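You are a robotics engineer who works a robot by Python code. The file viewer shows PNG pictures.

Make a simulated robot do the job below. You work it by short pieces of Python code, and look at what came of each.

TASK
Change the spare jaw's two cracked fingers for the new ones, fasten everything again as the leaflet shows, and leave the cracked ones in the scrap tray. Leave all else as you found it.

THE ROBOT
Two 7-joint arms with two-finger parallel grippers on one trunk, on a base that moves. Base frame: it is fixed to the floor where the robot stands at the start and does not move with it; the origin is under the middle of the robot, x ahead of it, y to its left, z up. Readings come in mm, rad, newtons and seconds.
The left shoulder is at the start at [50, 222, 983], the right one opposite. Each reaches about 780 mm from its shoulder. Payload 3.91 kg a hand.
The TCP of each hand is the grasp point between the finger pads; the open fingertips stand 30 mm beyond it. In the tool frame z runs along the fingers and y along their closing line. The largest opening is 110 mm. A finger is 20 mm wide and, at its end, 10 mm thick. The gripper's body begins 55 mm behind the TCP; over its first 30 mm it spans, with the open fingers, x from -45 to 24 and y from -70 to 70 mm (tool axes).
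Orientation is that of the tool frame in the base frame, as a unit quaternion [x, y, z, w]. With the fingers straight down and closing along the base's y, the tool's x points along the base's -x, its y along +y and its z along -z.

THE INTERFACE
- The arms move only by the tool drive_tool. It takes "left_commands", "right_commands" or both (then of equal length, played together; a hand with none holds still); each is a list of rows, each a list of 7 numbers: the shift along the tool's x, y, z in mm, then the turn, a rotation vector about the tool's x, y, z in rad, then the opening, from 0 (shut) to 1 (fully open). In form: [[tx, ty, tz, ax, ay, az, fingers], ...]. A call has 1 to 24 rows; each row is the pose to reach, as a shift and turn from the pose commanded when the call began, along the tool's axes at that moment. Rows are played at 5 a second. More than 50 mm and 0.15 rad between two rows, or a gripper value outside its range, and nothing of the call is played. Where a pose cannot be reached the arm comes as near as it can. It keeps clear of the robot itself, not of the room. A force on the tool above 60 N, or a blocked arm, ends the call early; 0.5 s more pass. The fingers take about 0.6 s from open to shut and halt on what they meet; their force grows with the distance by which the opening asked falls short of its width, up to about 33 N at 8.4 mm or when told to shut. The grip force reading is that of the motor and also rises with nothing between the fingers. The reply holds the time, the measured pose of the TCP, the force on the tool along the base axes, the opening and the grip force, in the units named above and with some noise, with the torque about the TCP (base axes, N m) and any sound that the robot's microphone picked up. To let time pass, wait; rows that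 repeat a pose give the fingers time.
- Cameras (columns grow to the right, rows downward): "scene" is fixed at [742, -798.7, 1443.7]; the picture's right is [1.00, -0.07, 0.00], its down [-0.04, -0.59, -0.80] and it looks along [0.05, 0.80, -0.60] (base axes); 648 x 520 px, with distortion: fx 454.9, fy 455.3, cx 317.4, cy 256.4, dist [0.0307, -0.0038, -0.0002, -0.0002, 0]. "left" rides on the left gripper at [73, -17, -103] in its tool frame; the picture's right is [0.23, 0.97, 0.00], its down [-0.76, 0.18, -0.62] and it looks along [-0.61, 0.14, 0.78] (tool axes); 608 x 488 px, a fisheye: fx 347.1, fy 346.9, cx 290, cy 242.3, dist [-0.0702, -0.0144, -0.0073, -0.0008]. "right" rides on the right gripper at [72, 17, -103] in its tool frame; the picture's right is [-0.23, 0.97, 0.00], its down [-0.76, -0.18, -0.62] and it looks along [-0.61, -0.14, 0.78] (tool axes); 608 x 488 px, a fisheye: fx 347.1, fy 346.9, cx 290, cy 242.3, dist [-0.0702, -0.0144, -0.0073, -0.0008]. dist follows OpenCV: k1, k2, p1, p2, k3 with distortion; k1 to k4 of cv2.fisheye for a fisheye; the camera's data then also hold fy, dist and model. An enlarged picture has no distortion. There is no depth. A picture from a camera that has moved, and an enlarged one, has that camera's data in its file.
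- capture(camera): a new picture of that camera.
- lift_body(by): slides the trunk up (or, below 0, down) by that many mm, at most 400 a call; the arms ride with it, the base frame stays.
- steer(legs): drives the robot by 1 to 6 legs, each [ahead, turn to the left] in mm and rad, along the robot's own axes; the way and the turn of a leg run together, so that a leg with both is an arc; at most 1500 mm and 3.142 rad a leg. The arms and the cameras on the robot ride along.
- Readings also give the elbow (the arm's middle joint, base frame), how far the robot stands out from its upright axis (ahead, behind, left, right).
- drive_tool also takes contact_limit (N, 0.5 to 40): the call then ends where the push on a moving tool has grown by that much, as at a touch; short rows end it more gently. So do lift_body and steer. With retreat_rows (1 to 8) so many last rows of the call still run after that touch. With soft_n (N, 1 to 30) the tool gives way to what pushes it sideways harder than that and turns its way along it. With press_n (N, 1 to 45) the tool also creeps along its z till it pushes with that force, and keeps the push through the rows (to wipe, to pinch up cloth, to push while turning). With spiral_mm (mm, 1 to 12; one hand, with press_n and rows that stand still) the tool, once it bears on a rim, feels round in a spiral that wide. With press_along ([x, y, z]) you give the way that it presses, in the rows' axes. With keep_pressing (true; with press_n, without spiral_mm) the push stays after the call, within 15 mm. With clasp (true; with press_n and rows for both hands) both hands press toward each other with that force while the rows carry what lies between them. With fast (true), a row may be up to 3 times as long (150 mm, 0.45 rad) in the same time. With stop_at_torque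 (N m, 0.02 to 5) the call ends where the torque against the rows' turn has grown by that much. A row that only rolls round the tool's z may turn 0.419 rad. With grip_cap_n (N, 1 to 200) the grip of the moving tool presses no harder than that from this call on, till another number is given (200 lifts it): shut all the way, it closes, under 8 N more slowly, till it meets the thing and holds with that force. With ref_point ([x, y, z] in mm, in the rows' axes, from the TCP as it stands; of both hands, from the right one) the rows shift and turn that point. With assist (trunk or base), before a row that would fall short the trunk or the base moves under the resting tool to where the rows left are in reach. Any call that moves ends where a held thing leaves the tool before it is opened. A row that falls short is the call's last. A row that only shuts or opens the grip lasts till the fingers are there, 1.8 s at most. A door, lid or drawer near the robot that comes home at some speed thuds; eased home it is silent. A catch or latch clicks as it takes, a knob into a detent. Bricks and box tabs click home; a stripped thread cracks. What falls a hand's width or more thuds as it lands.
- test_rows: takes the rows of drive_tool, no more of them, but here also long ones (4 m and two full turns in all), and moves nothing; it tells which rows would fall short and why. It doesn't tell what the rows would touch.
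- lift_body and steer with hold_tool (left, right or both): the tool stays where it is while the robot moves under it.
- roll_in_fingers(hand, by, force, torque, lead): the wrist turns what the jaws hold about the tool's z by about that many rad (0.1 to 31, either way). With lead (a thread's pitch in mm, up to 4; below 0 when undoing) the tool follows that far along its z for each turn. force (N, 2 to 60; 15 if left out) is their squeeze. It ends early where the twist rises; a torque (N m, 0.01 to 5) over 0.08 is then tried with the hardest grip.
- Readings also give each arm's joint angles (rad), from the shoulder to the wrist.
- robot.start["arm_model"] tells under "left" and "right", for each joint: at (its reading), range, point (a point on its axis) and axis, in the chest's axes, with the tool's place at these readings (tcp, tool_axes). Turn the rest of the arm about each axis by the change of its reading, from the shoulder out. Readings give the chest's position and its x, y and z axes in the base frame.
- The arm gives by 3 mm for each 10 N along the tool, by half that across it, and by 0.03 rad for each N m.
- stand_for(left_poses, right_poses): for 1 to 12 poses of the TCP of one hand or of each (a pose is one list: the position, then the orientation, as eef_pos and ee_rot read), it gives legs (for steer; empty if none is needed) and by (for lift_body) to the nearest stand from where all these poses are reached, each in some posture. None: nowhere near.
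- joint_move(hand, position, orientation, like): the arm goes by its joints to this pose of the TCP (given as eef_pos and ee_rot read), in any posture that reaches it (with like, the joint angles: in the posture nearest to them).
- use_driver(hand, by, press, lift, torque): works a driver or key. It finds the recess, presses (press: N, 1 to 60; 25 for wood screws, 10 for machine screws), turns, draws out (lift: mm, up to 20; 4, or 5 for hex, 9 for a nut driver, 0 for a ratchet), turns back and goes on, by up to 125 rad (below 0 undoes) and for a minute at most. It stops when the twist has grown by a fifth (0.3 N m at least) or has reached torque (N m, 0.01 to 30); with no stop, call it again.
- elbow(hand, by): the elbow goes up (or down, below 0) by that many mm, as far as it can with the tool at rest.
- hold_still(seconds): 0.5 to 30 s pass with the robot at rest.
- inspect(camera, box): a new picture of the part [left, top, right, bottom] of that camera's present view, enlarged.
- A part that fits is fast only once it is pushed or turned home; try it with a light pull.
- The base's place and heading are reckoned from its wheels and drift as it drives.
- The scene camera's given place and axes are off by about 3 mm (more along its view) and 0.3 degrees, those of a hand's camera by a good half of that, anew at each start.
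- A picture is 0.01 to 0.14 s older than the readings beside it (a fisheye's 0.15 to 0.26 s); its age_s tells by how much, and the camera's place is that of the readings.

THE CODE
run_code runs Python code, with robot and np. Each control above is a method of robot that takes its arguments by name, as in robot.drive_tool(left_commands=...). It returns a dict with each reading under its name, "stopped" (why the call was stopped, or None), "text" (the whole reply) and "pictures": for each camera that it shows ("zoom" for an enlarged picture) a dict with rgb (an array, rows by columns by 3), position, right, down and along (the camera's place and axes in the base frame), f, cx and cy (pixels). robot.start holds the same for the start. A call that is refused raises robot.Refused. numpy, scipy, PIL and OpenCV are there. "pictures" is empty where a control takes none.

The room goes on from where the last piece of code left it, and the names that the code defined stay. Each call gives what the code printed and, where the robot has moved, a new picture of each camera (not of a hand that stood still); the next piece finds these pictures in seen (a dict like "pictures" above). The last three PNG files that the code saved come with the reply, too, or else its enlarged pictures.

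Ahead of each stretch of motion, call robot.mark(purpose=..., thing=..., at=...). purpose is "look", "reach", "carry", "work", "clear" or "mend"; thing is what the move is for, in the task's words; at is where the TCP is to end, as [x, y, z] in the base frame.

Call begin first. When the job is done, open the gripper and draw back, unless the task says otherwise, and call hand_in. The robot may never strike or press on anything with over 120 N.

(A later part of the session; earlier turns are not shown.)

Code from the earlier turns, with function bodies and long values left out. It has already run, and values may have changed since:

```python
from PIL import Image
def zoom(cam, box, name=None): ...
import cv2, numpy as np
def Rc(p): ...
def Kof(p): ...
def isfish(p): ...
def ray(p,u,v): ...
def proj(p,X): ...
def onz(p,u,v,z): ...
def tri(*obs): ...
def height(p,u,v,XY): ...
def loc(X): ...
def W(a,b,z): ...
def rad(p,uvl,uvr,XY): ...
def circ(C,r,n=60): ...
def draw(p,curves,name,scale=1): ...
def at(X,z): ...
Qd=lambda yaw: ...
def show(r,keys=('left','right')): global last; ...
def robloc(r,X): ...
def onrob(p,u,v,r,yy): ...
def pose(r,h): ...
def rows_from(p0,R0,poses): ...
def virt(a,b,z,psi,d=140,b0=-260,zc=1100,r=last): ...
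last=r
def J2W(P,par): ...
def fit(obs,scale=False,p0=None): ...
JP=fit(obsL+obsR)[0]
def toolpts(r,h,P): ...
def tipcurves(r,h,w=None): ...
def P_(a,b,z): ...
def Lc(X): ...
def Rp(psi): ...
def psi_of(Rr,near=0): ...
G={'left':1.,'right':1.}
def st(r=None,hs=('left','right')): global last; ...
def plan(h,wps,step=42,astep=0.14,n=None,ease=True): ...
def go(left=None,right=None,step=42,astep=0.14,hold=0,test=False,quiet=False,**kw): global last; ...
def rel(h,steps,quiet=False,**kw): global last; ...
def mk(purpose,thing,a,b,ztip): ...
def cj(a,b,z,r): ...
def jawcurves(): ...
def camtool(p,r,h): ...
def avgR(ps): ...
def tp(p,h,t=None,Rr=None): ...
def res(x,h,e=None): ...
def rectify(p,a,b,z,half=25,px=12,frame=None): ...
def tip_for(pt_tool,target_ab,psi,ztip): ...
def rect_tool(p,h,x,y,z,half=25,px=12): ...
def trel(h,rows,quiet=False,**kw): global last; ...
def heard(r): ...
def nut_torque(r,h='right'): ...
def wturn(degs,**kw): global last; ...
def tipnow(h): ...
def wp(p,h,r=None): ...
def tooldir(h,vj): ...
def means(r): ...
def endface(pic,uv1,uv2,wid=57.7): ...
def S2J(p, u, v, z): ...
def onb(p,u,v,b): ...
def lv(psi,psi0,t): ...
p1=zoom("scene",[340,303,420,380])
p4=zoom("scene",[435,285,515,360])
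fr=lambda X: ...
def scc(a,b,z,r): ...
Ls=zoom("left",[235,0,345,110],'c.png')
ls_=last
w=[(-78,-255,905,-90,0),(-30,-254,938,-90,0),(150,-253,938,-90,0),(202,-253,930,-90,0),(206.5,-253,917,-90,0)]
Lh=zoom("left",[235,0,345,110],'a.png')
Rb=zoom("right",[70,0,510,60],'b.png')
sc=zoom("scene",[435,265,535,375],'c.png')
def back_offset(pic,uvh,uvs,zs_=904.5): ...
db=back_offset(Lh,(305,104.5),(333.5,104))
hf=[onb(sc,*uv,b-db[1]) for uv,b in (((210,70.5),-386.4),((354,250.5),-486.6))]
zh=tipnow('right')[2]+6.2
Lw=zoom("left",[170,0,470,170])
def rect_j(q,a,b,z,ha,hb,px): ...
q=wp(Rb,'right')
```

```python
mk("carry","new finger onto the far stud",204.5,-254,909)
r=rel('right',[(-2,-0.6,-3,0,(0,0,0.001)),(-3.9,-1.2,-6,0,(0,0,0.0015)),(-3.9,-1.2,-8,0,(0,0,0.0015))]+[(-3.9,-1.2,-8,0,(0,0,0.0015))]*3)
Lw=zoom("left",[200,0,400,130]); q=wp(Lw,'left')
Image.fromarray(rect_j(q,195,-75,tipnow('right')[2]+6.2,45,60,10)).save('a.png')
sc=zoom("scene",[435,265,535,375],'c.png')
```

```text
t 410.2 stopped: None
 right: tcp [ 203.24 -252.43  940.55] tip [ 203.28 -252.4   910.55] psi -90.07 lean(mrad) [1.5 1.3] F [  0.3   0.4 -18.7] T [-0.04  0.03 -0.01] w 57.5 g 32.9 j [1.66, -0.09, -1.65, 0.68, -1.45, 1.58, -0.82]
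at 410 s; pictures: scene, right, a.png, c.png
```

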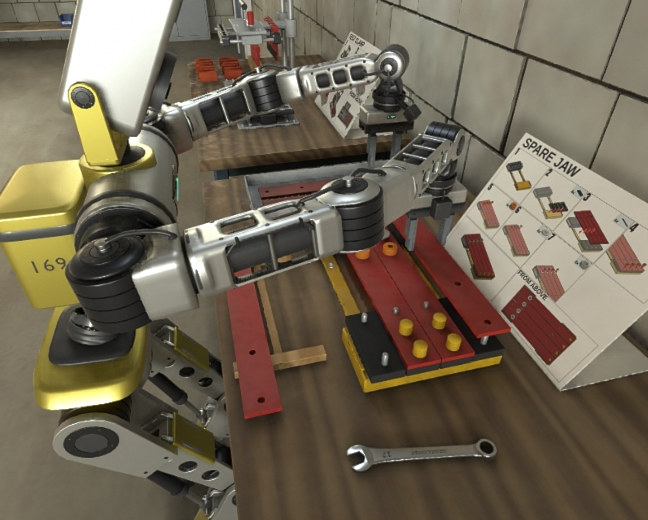

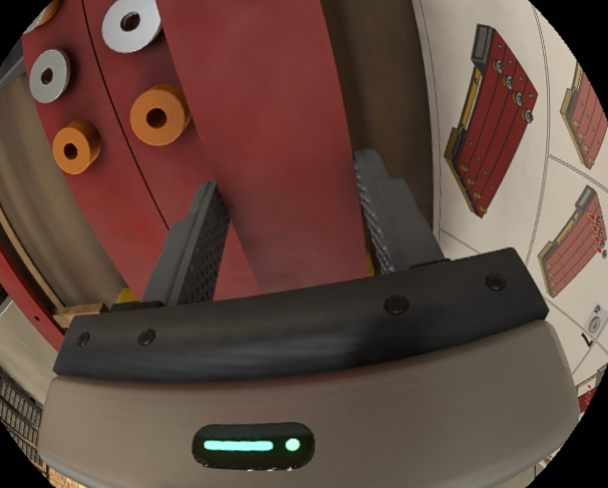

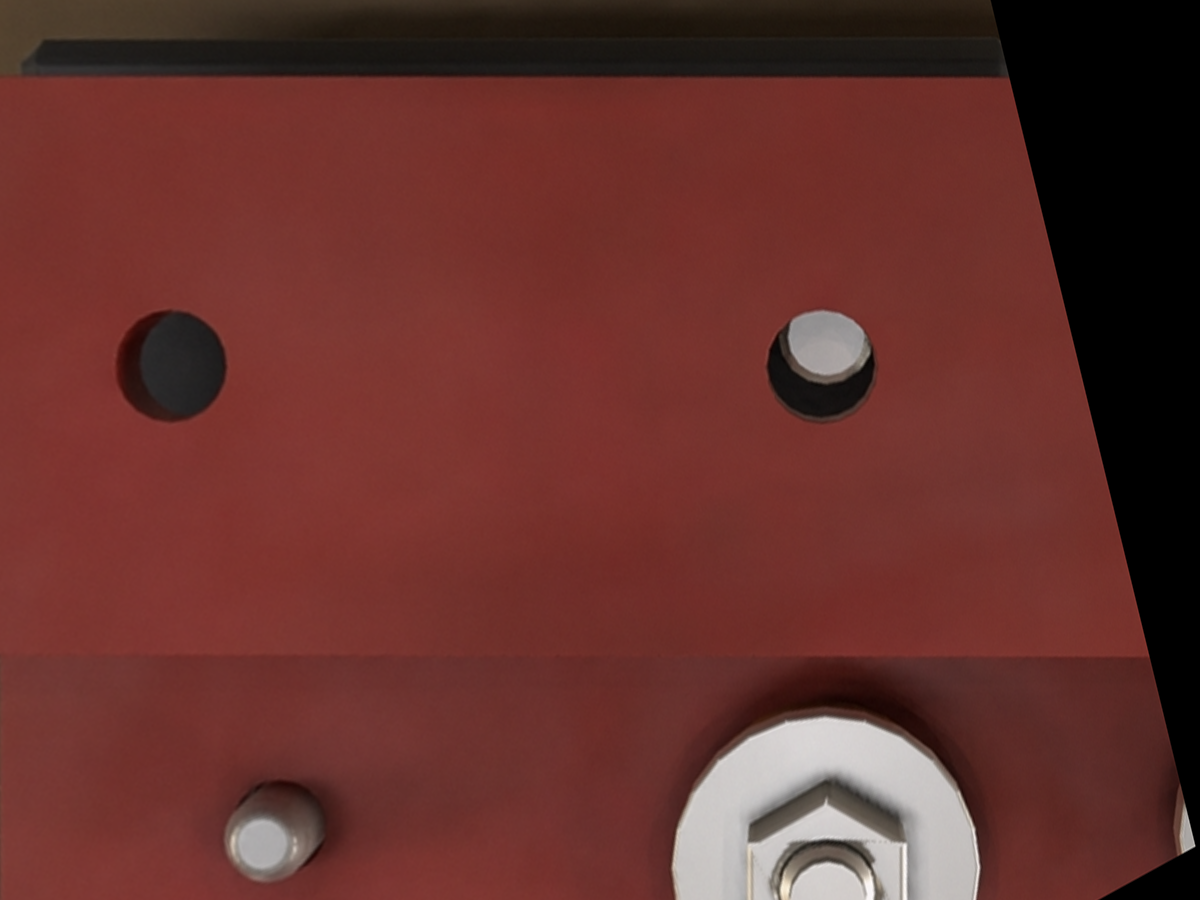

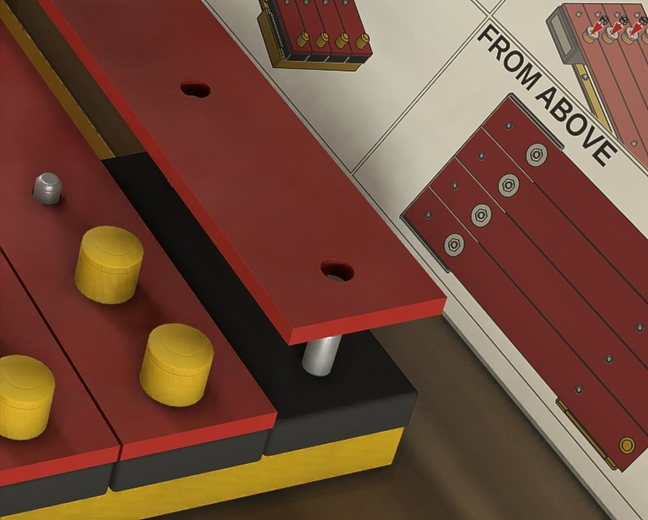

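```python
print(np.round([onb(sc,*uv,b+0.4) for uv,b in (((195,89.5),-386.4),((337.5,270.5),-486.6))],2))
r=robot.hold_still(seconds=1.5); st(r)
Lw=zoom("left",[200,0,400,130]); q=wp(Lw,'left')
Image.fromarray(rect_j(q,195,-75,tipnow('right')[2]+6.2,45,60,10)).save('a.png')
sc=zoom("scene",[435,265,535,375],'c.png')
```

```text
[[ 203.41 -386.    914.46]
 [ 203.66 -486.2   914.49]]
t 411.7 stopped: None
 left: tcp [ 191.95  -20.93 1016.95] tip [191.7  -20.91 986.95] psi 90.41 lean(mrad) [-8.4  0.8] F [0.1 1.3 0.3] T [ 0.01 -0.   -0.01] w 43.9 g 0.1 j [1.66, 0.58, -1.35, 1.13, -1.61, 1.85, -1.0]
 right: tcp [ 203.16 -252.32  940.55] tip [ 203.2  -252.28  910.55] psi -89.91 lean(mrad) [1.5 1.3] F [  0.5   0.3 -17.7] T [-0.04  0.01 -0.01] w 57.5 g 32.8 j [1.66, -0.09, -1.65, 0.68, -1.45, 1.58, -0.82]
at 412 s; pictures: scene, a.png, c.png
```

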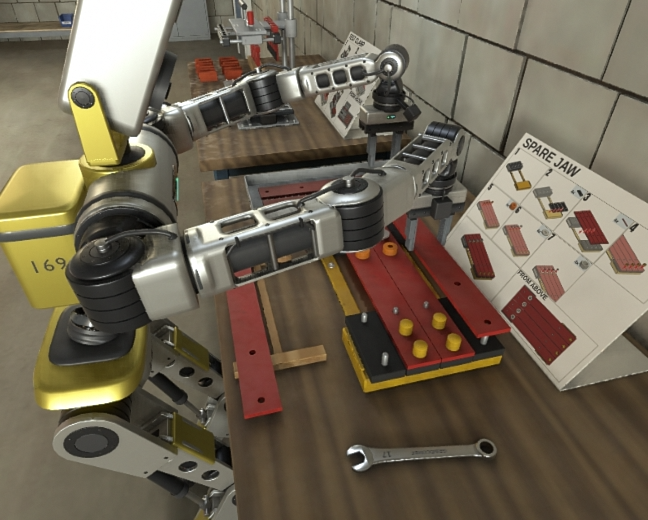

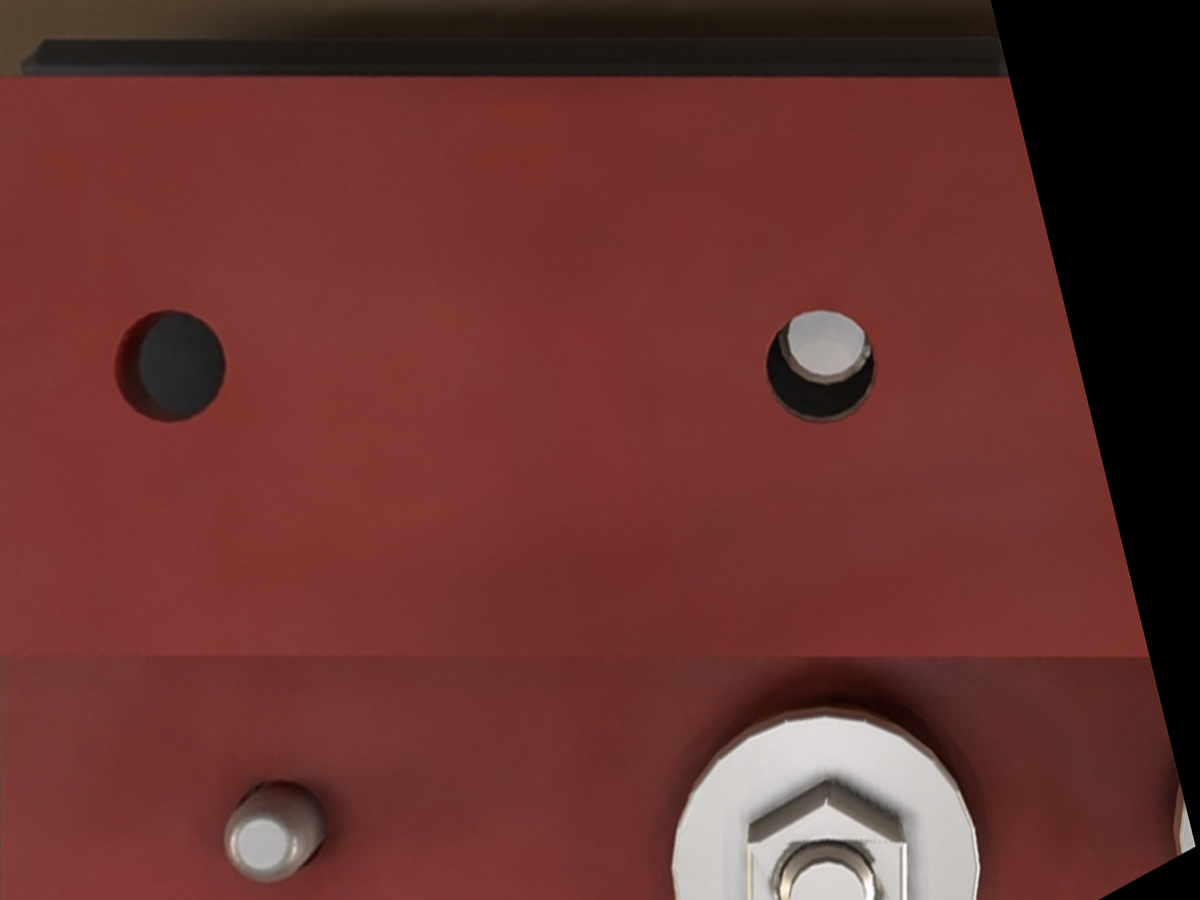

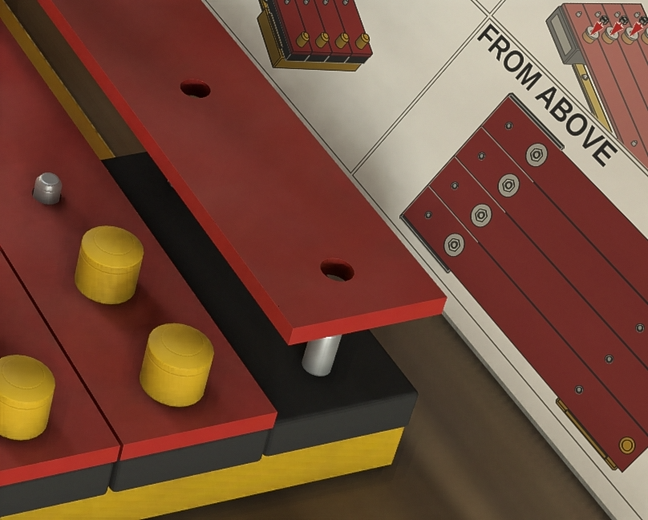

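```python
def look_back(aa,wait=0):
    global Lw
    Lw=zoom("left",[200,0,400,130]); q=wp(Lw,'left')
    Image.fromarray(rect_j(q,aa,-90,tipnow('right')[2]+6.2,20,25,20)).save('a.png')
r=rel('right',[(3.0,-0.4,-1,0,(0,0,0.004))]*6)
look_back(205)
sc=zoom("scene",[435,265,535,375],'c.png')
```

```text
t 413.0 stopped: None
 right: tcp [ 206.02 -252.76  938.75] tip [ 206.03 -252.68  908.75] psi -89.50 lean(mrad) [0.3 2.8] F [ -0.8   0.1 -18.1] T [-0.01  0.02  0.01] w 57.5 g 32.8 j [1.65, -0.1, -1.65, 0.64, -1.45, 1.58, -0.84]
at 413 s; pictures: scene, right, a.png, c.png
```

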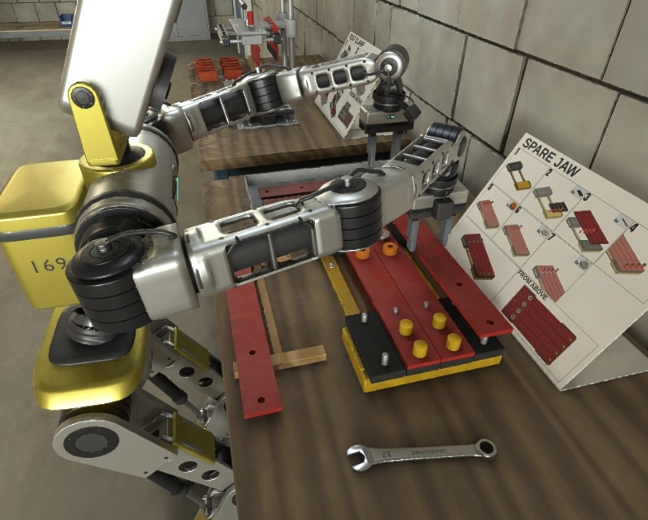

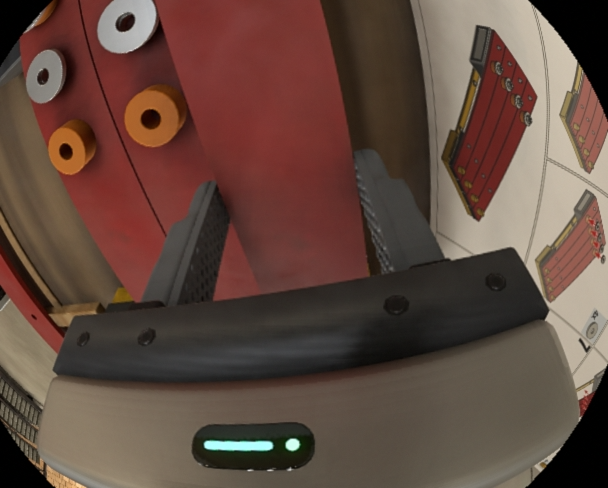

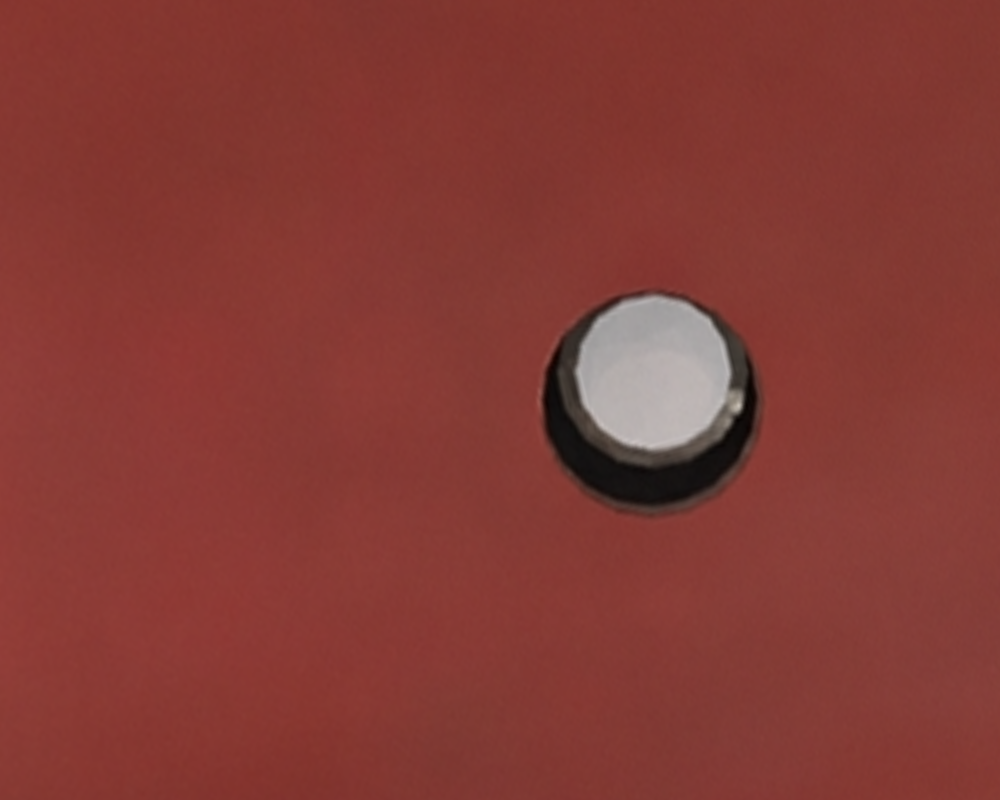

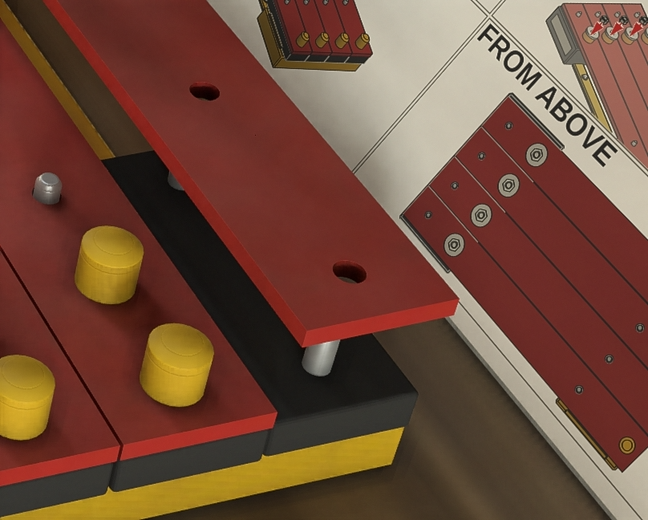

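```python
print(np.round([onb(sc,*uv,b) for uv,b in (((204.5,91.5),-386.4),((349.5,272),-486.6))],2))
r=rel('right',[(1.3,0,-z,0) for z in (0,0.5,2,4,6,8,10,11,11,11)],contact_limit=4); means(r)
look_back(205)
sc=zoom("scene",[435,275,535,385],'c.png')
```

```text
[[ 207.5  -386.4   912.94]
 [ 208.44 -486.6   912.97]]
t 415.2 stopped: None
 right: tcp [ 207.65 -254.39  929.25] tip [ 207.65 -254.31  899.25] psi -89.59 lean(mrad) [0.3 2.8] F [ -0.9   0.2 -17.1] T [-0.    0.05  0.  ] w 57.5 g 33.0 j [1.63, -0.11, -1.66, 0.63, -1.46, 1.56, -0.85]
['left_mean force: [-0.43, -0.13, 0.13]', 'right_mean force: [-0.36, -0.09, -17.69]']
at 415 s; pictures: scene, right, a.png, c.png
```

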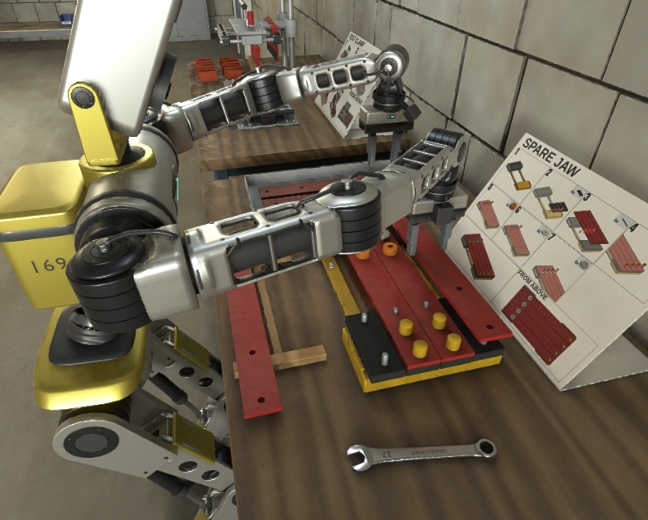

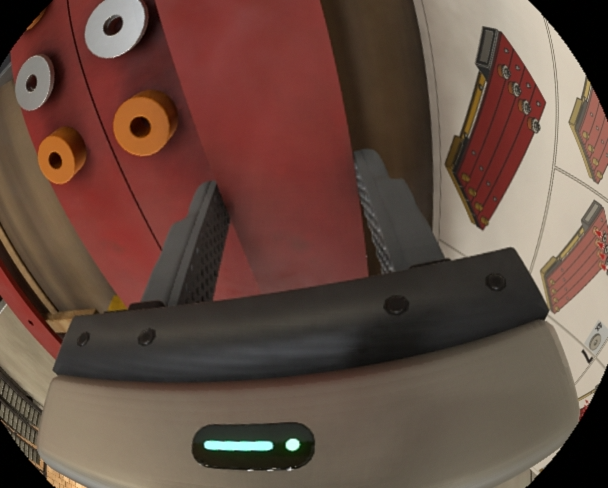

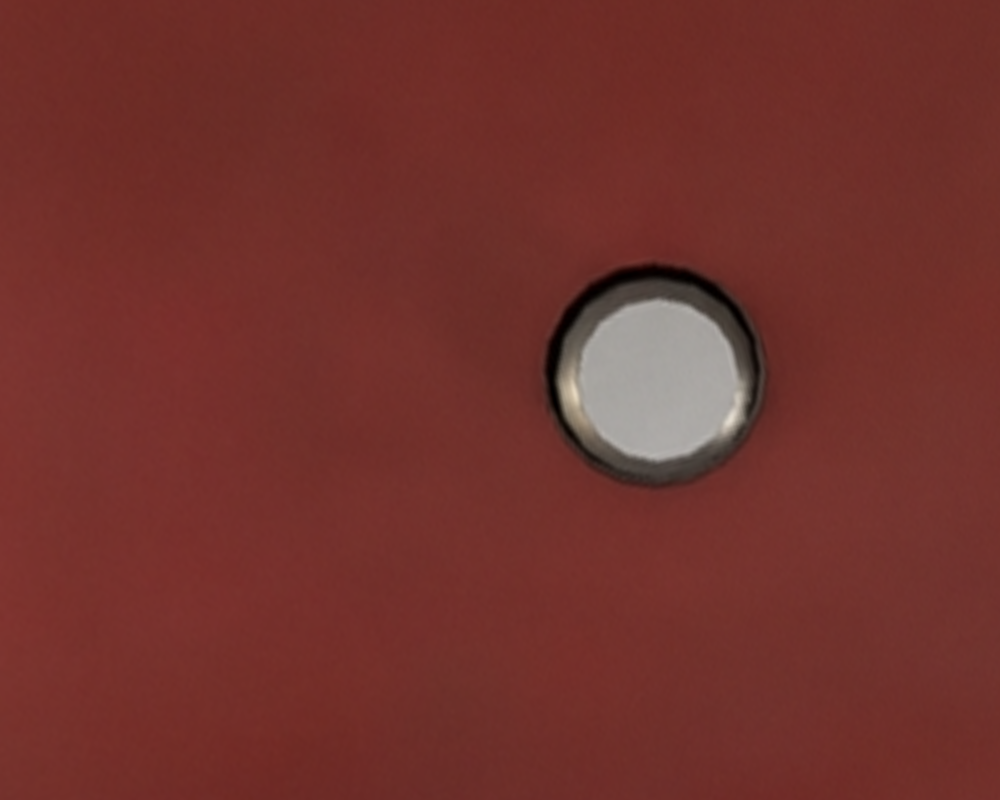

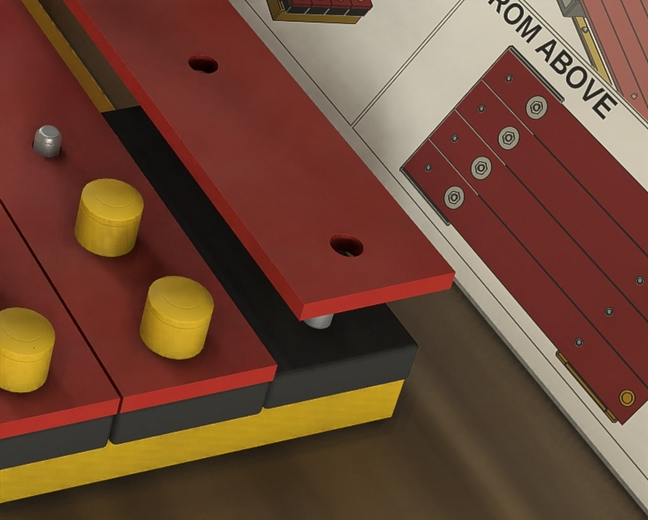

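```python
hf=np.array([onb(sc,*uv,b) for uv,b in (((203,64.5),-386.4),((346.5,245),-486.6))]); print(hf.round(2))
e=208.3-hf[1,0]; print('front error',e)
e=float(np.clip(e,-2,2))*0.8; yw=e/388; da=yw*154.5
r=rel('right',[(da,0,-z,0,(0,0,yw)) for z in (1,3,5,7,9,11,13,15,17,19,20,20,20)],contact_limit=4); means(r)
look_back(205)
sc=zoom("scene",[435,275,535,385],'c.png')
```

```text
[[ 209.01 -386.4   902.44]
 [ 209.84 -486.6   902.76]]
front error -1.544087732269503
t 418.0 stopped: stopped in row 12 (right hand): the force on the tool changed by as much as was asked; the commanded pose now lies on the row's line, as far along as the tool got
 right: tcp [ 206.48 -253.05  908.85] tip [ 206.34 -253.17  878.85] psi -89.91 lean(mrad) [-4.6 -3.8] F [  0.3   0.6 -17. ] T [0.05 0.   0.01] w 57.5 g 33.1 j [1.6, -0.11, -1.67, 0.63, -1.47, 1.54, -0.84]
[]
at 418 s; pictures: scene, right, a.png, c.png
```

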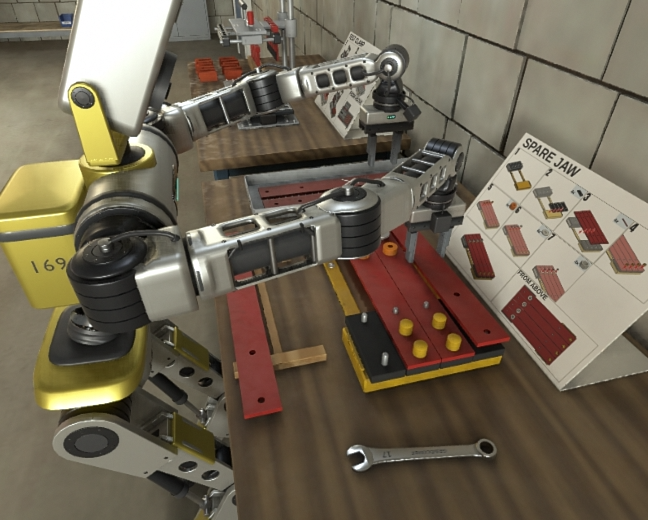

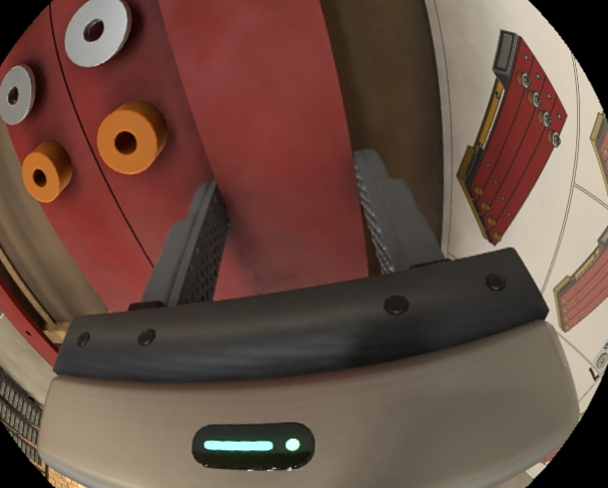

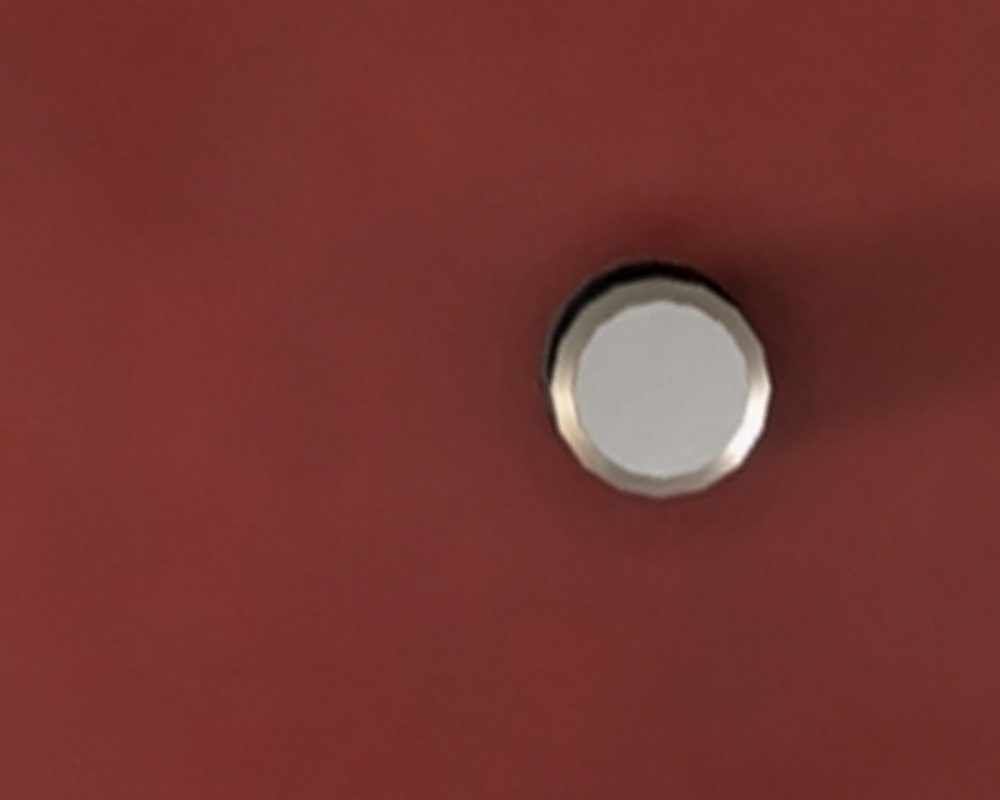

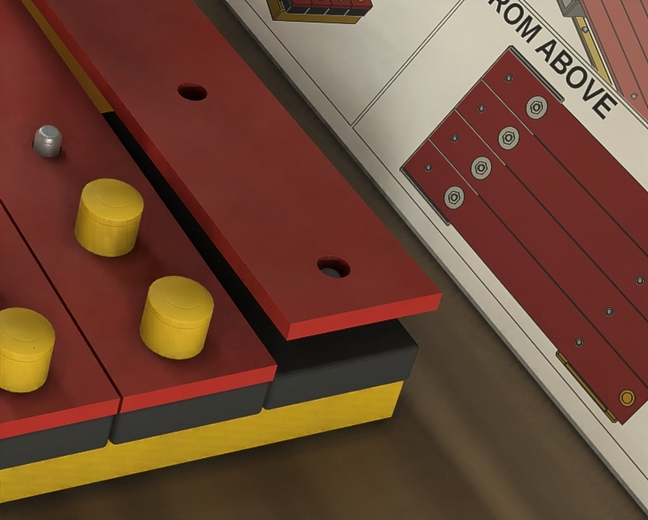

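```python
print(np.round([onb(sc,*uv,b) for uv,b in (((192,91.5),-386.4),((333.5,266.5),-486.6))],2))
s6=zoom("scene",[468,312,513,348],'b.png')
print('pin top earlier',loc(height(p4,400,334,onz(p4,383,398,865.3))), loc(height(p4,193,82,onz(p4,186,128,865.3))))
Lw=zoom("left",[200,0,400,150]); q=wp(Lw,'left')
Image.fromarray(rect_j(q,195,-65,880,45,70,8)).save('a.png')
```

```text
[[ 207.02 -386.4   889.11]
 [ 207.23 -486.6   892.82]]
pin top earlier [ 207.646 -485.537  887.261] [ 207.758 -384.84   881.476]
at 418 s; pictures: b.png, a.png
```

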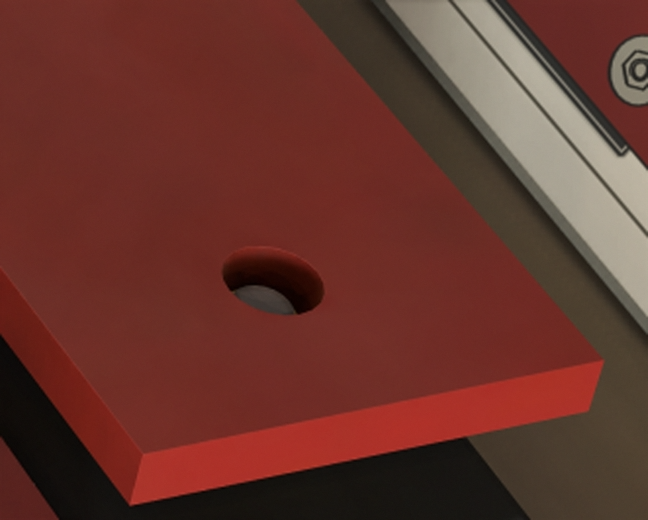

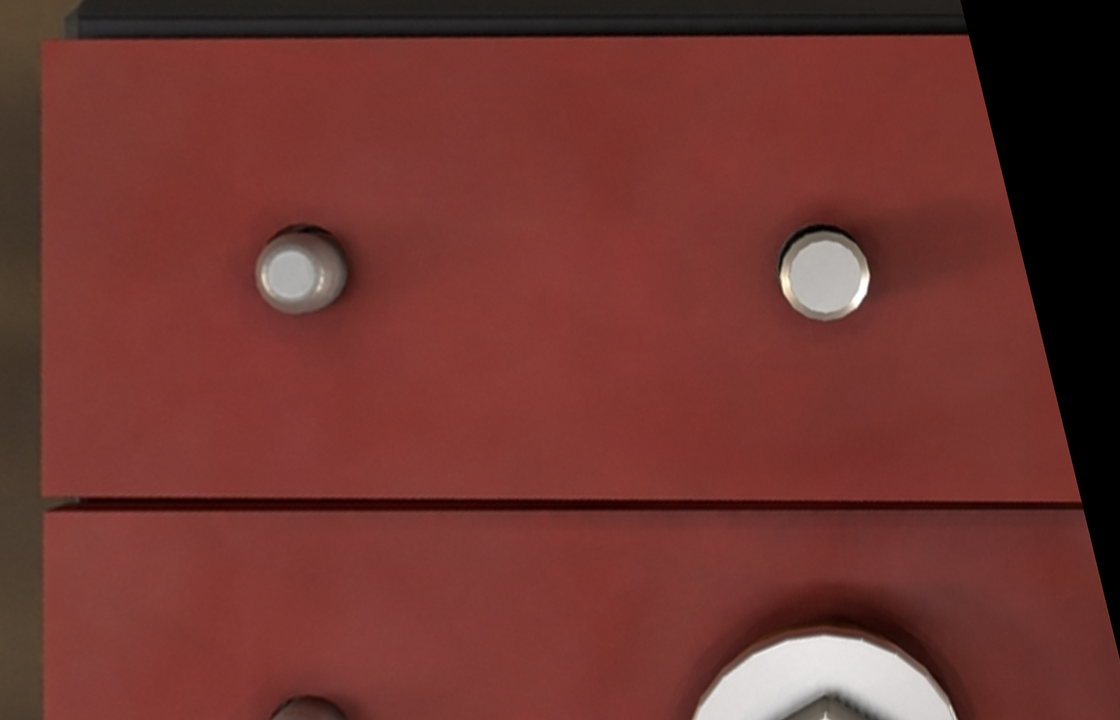

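```python
mk("mend","new finger onto the cap pin",206.8,-252.5,876.5)
r=rel('right',[(0.4,0.8,-z,0,(0,0,y)) for z,y in ((0,0.001),(1,0.003),(2,0.004),(3,0.002),(4,0.002),(5,0.002),(5,0.002),(5,0.002))],contact_limit=14); means(r)
s6=zoom("scene",[435,275,535,385],'b.png')
```

```text
t 419.8 stopped: None
 right: tcp [ 206.05 -253.17  905.85] tip [ 206.   -253.21  875.85] psi -89.91 lean(mrad) [-1.5 -1.3] F [  0.   -0.8 -16.6] T [ 0.23 -0.01  0.08] w 57.5 g 33.1 j [1.6, -0.11, -1.67, 0.63, -1.47, 1.53, -0.84]
['left_mean force: [-0.39, -0.21, 0.05]', 'right_mean force: [-0.15, -0.4, -16.61]']
at 420 s; pictures: scene, right, b.png
```

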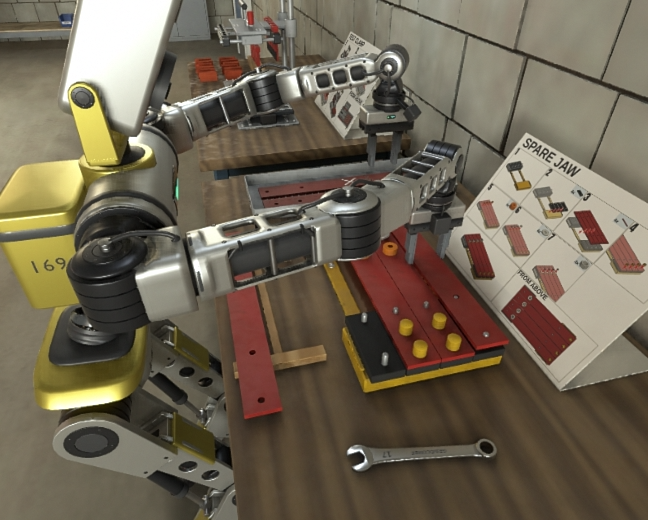

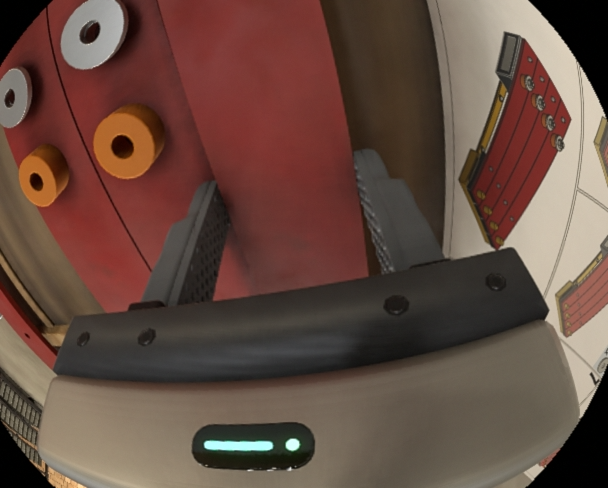

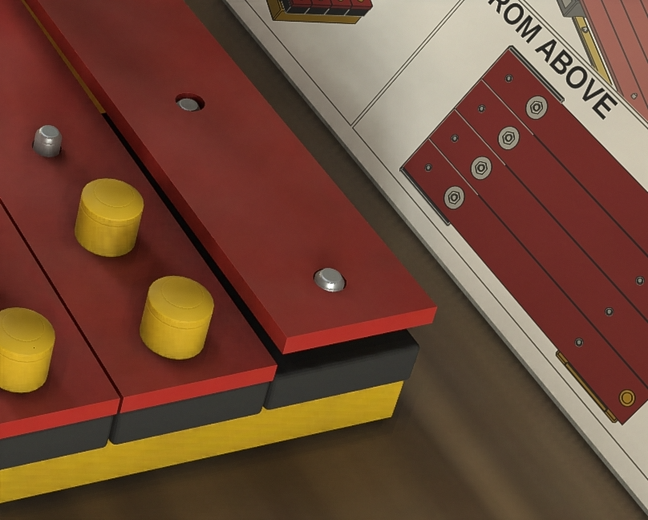

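```python
mk("carry","new finger onto its seat",206.5,-253,876)
r=rel('right',[(0,0,-1,0)]*4,grip_cap_n=8); means(r)
if r['right_force'][2]<-6:
    r=rel('right',[(0,0,0,0)]*4,grip_cap_n=4); means(r)
s6=zoom("scene",[435,275,535,385],'b.png')
Lw=zoom("left",[200,0,400,150],'a.png')
```

```text
t 420.8 stopped: stopped in row 3 (right hand): the held thing left the tool; the commanded pose is now the measured one
 right: tcp [ 205.54 -253.18  912.35] tip [ 205.91 -253.34  882.35] psi -89.75 lean(mrad) [12.3 -5.4] F [ 1.1 -0.   0.6] T [0.   0.02 0.  ] w 46.4 g 0.1 j [1.61, -0.11, -1.67, 0.64, -1.48, 1.53, -0.83]
['left_mean force: [-0.3, -0.48, -0.06]', 'right_mean force: [0.17, -0.62, 1.04]']
at 422 s; pictures: scene, right, b.png, a.png
```

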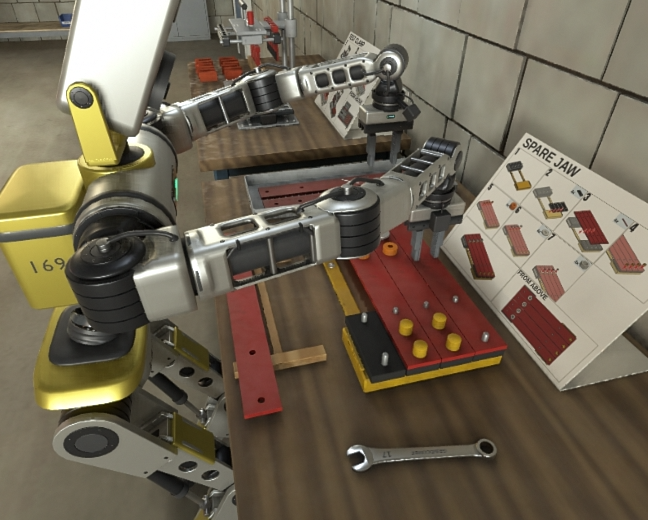

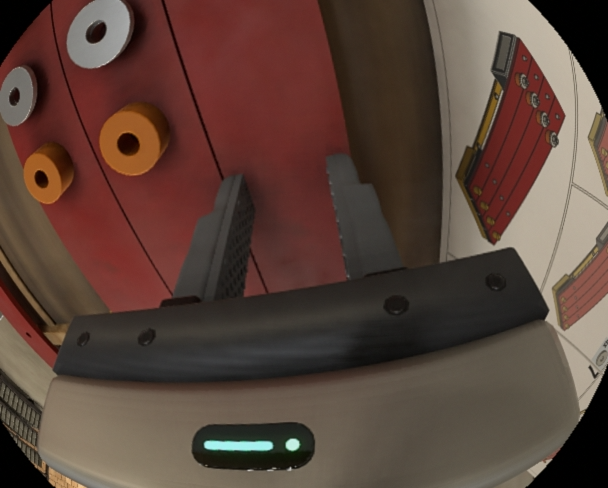

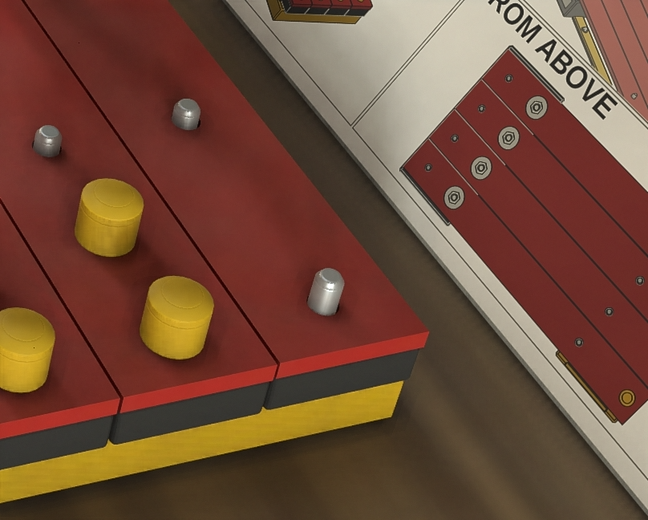

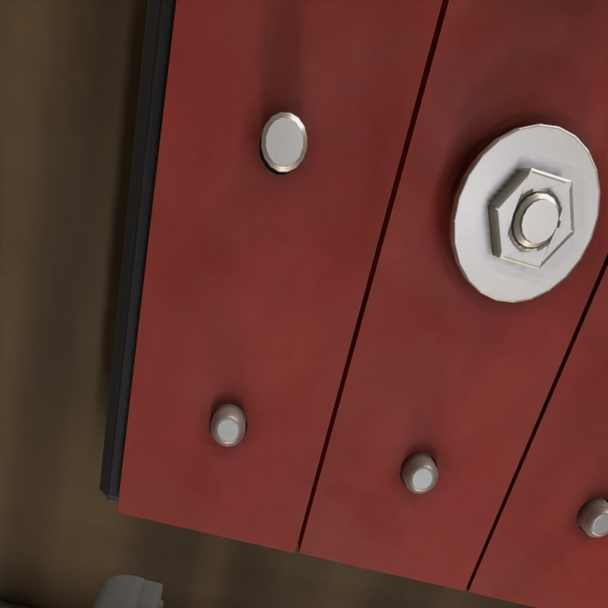

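```python
G['right']=last['right_width']/110
mk("reach","second new finger",-174,-253,860)
wl=[(12,-22,988,90,44)]
wr=[(200,-253,905,-90,50),(120,-253,925,-90,72),(-100,-253,915,-90,72),(-168,-253,880,-90,72),(-173.5,-254,858,-90,72)]
go(left=wl,right=wr,test=True)
r=go(left=wl,right=wr,step=45,hold=3,grip_cap_n=200)
Rb=zoom("right",[140,0,440,300]); zz=30+tipnow('right')[2]-842.2
im,f_=rect_tool(Rb,'right',10,0,zz,half=45,px=9); Image.fromarray(im).save('b.png'); print(zz)
Rh=zoom("right",[60,0,520,6],'a.png')
```

```text
12 rows; every row is in reach
t 426.1 stopped: None
 left: tcp [  11.09  -21.3  1017.25] tip [ 11.19 -21.14 987.25] psi 89.93 lean(mrad) [3.4 5.4] F [-0.3  0.4  0.1] T [-0.02 -0.03  0.05] w 43.9 g 0.0 j [1.7, 1.03, -1.35, 2.04, -1.36, 1.83, -0.52]
 right: tcp [-171.18 -252.48  886.45] tip [-171.35 -252.46  856.45] psi -90.23 lean(mrad) [-5.6  0.5] F [-0.5 -0.4  0.2] T [-0.01 -0.01  0.02] w 71.9 g 0.0 j [1.68, 0.1, -1.74, 2.32, -1.59, 1.38, 0.63]
44.251330306751356
at 426 s; pictures: scene, right, left, b.png, a.png
```

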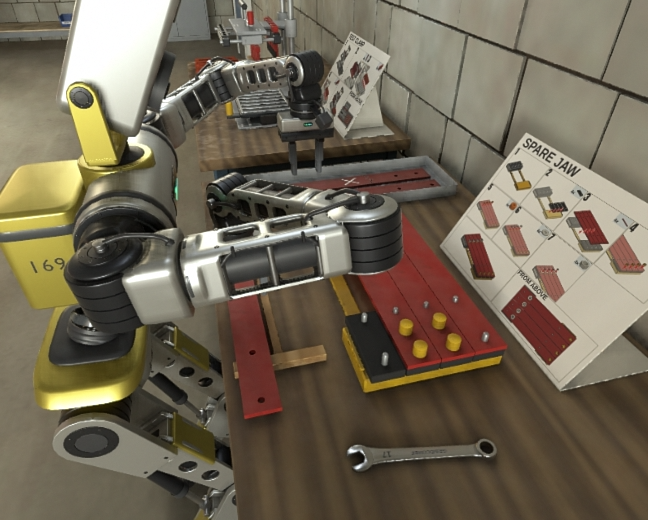

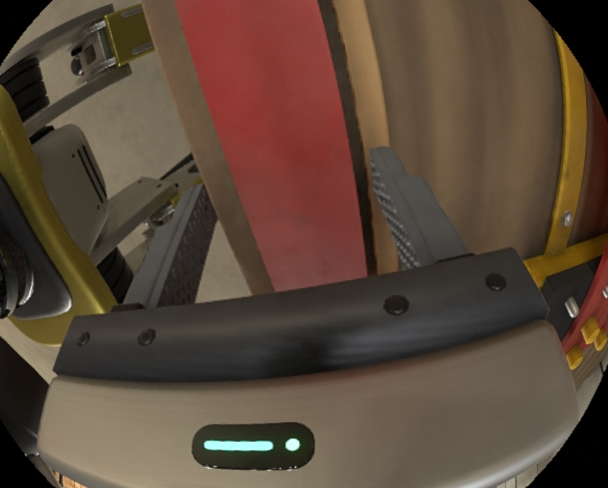

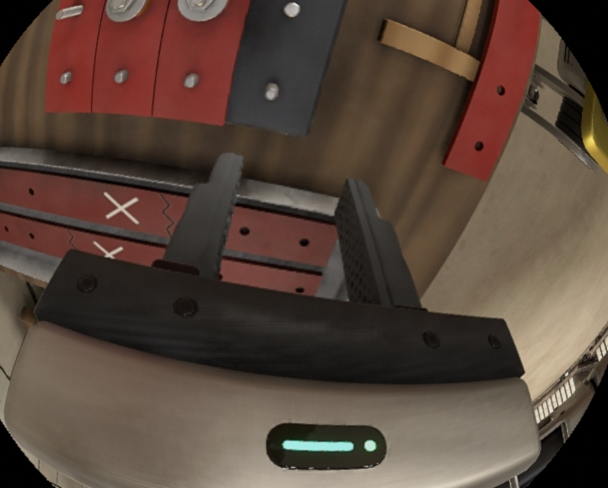

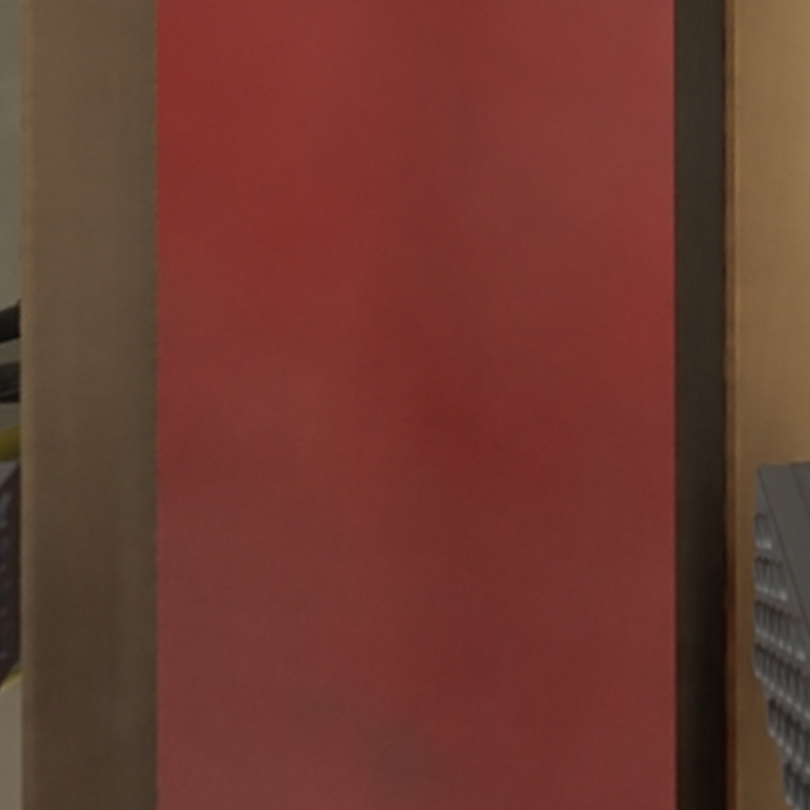

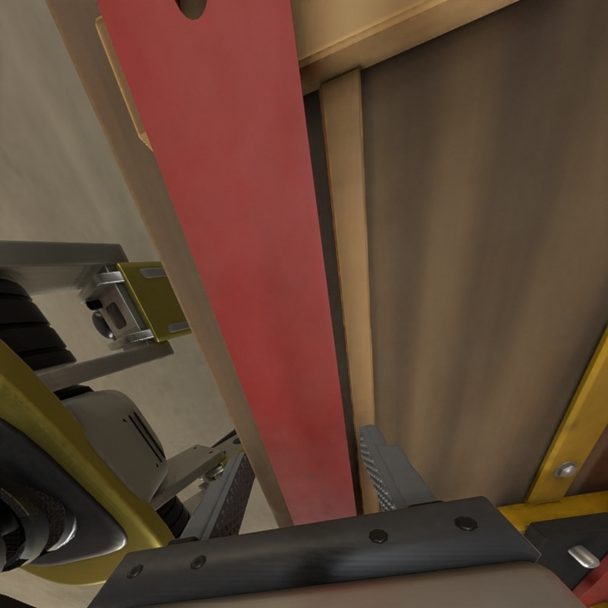

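```python
q=tp(Rh,'right'); hx=onz(q,194,20,45.1)[0]+5.6; print(hx); dx=float(np.clip(hx-154.5,-4,4))
mk("reach","second new finger",-172,-253,836)
r=trel('right',[(dx,1.3,8,-0.002,70),(dx,1.3,15,-0.002,67),(dx,1.3,20,-0.002,65),(dx,1.3,21,-0.002,64),(dx,1.3,21,-0.002,64),(dx,1.3,21,-0.002,0)])
Rb=zoom("right",[140,0,440,300])
im,f_=rect_tool(Rb,'right',10,0,24,half=45,px=9); Image.fromarray(im).save('b.png')
```

```text
154.52856481781518
t 427.9 stopped: None
 right: tcp [-171.18 -253.5   867.55] tip [-171.43 -253.48  837.55] psi -89.98 lean(mrad) [-8.5  0.8] F [-3.9  1.7  0. ] T [-0.01 -0.03 -0.03] w 57.6 g 33.2 j [1.64, 0.1, -1.79, 2.31, -1.66, 1.36, 0.63]
at 428 s; pictures: scene, right, b.png
```

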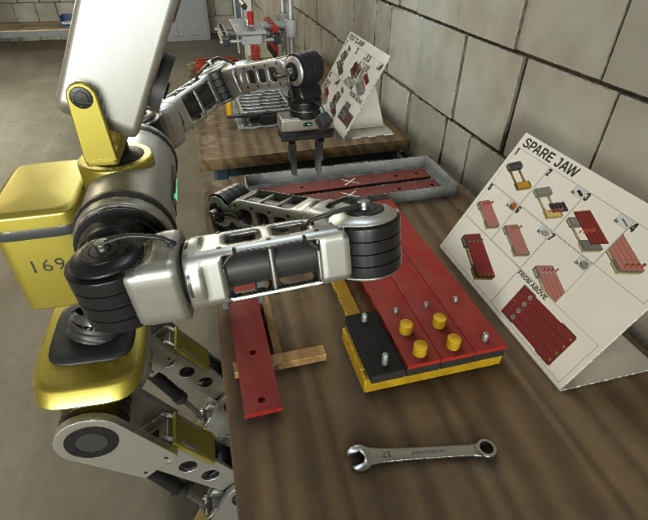

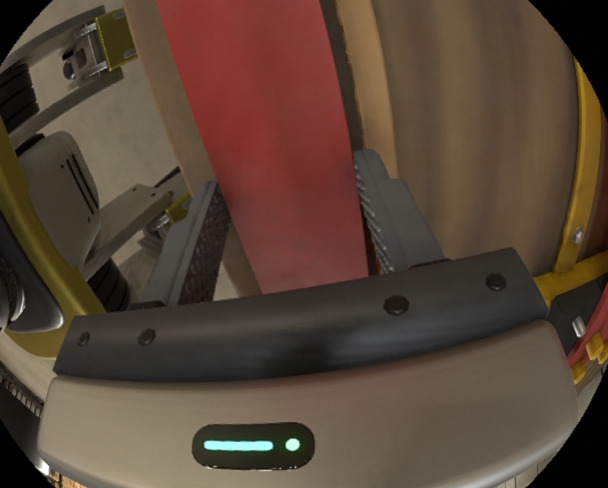

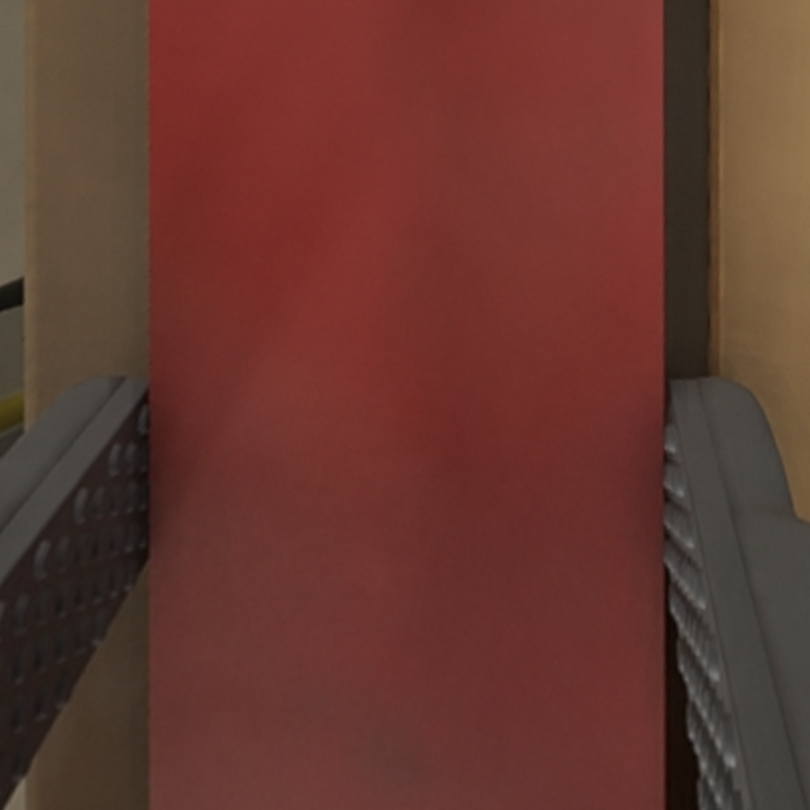

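```python
mk("carry","second new finger to the near place",28,-253,915)
r=rel('right',[(-0.7,0,z,0) for z in (2,5,9,14,20,20)]); means(r)
Rb=zoom("right",[140,0,440,300])
im,f_=rect_tool(Rb,'right',10,0,24,half=45,px=9); Image.fromarray(im).save('b.png')
```

```text
t 429.4 stopped: None
 right: tcp [-169.57 -253.6   886.05] tip [-169.86 -253.53  856.05] psi -89.91 lean(mrad) [-9.7  2.3] F [ -0.9  -0.5 -18.3] T [ 0.    0.01 -0.03] w 57.6 g 33.0 j [1.68, 0.11, -1.73, 2.32, -1.59, 1.39, 0.62]
[]
at 429 s; pictures: scene, right, b.png
```

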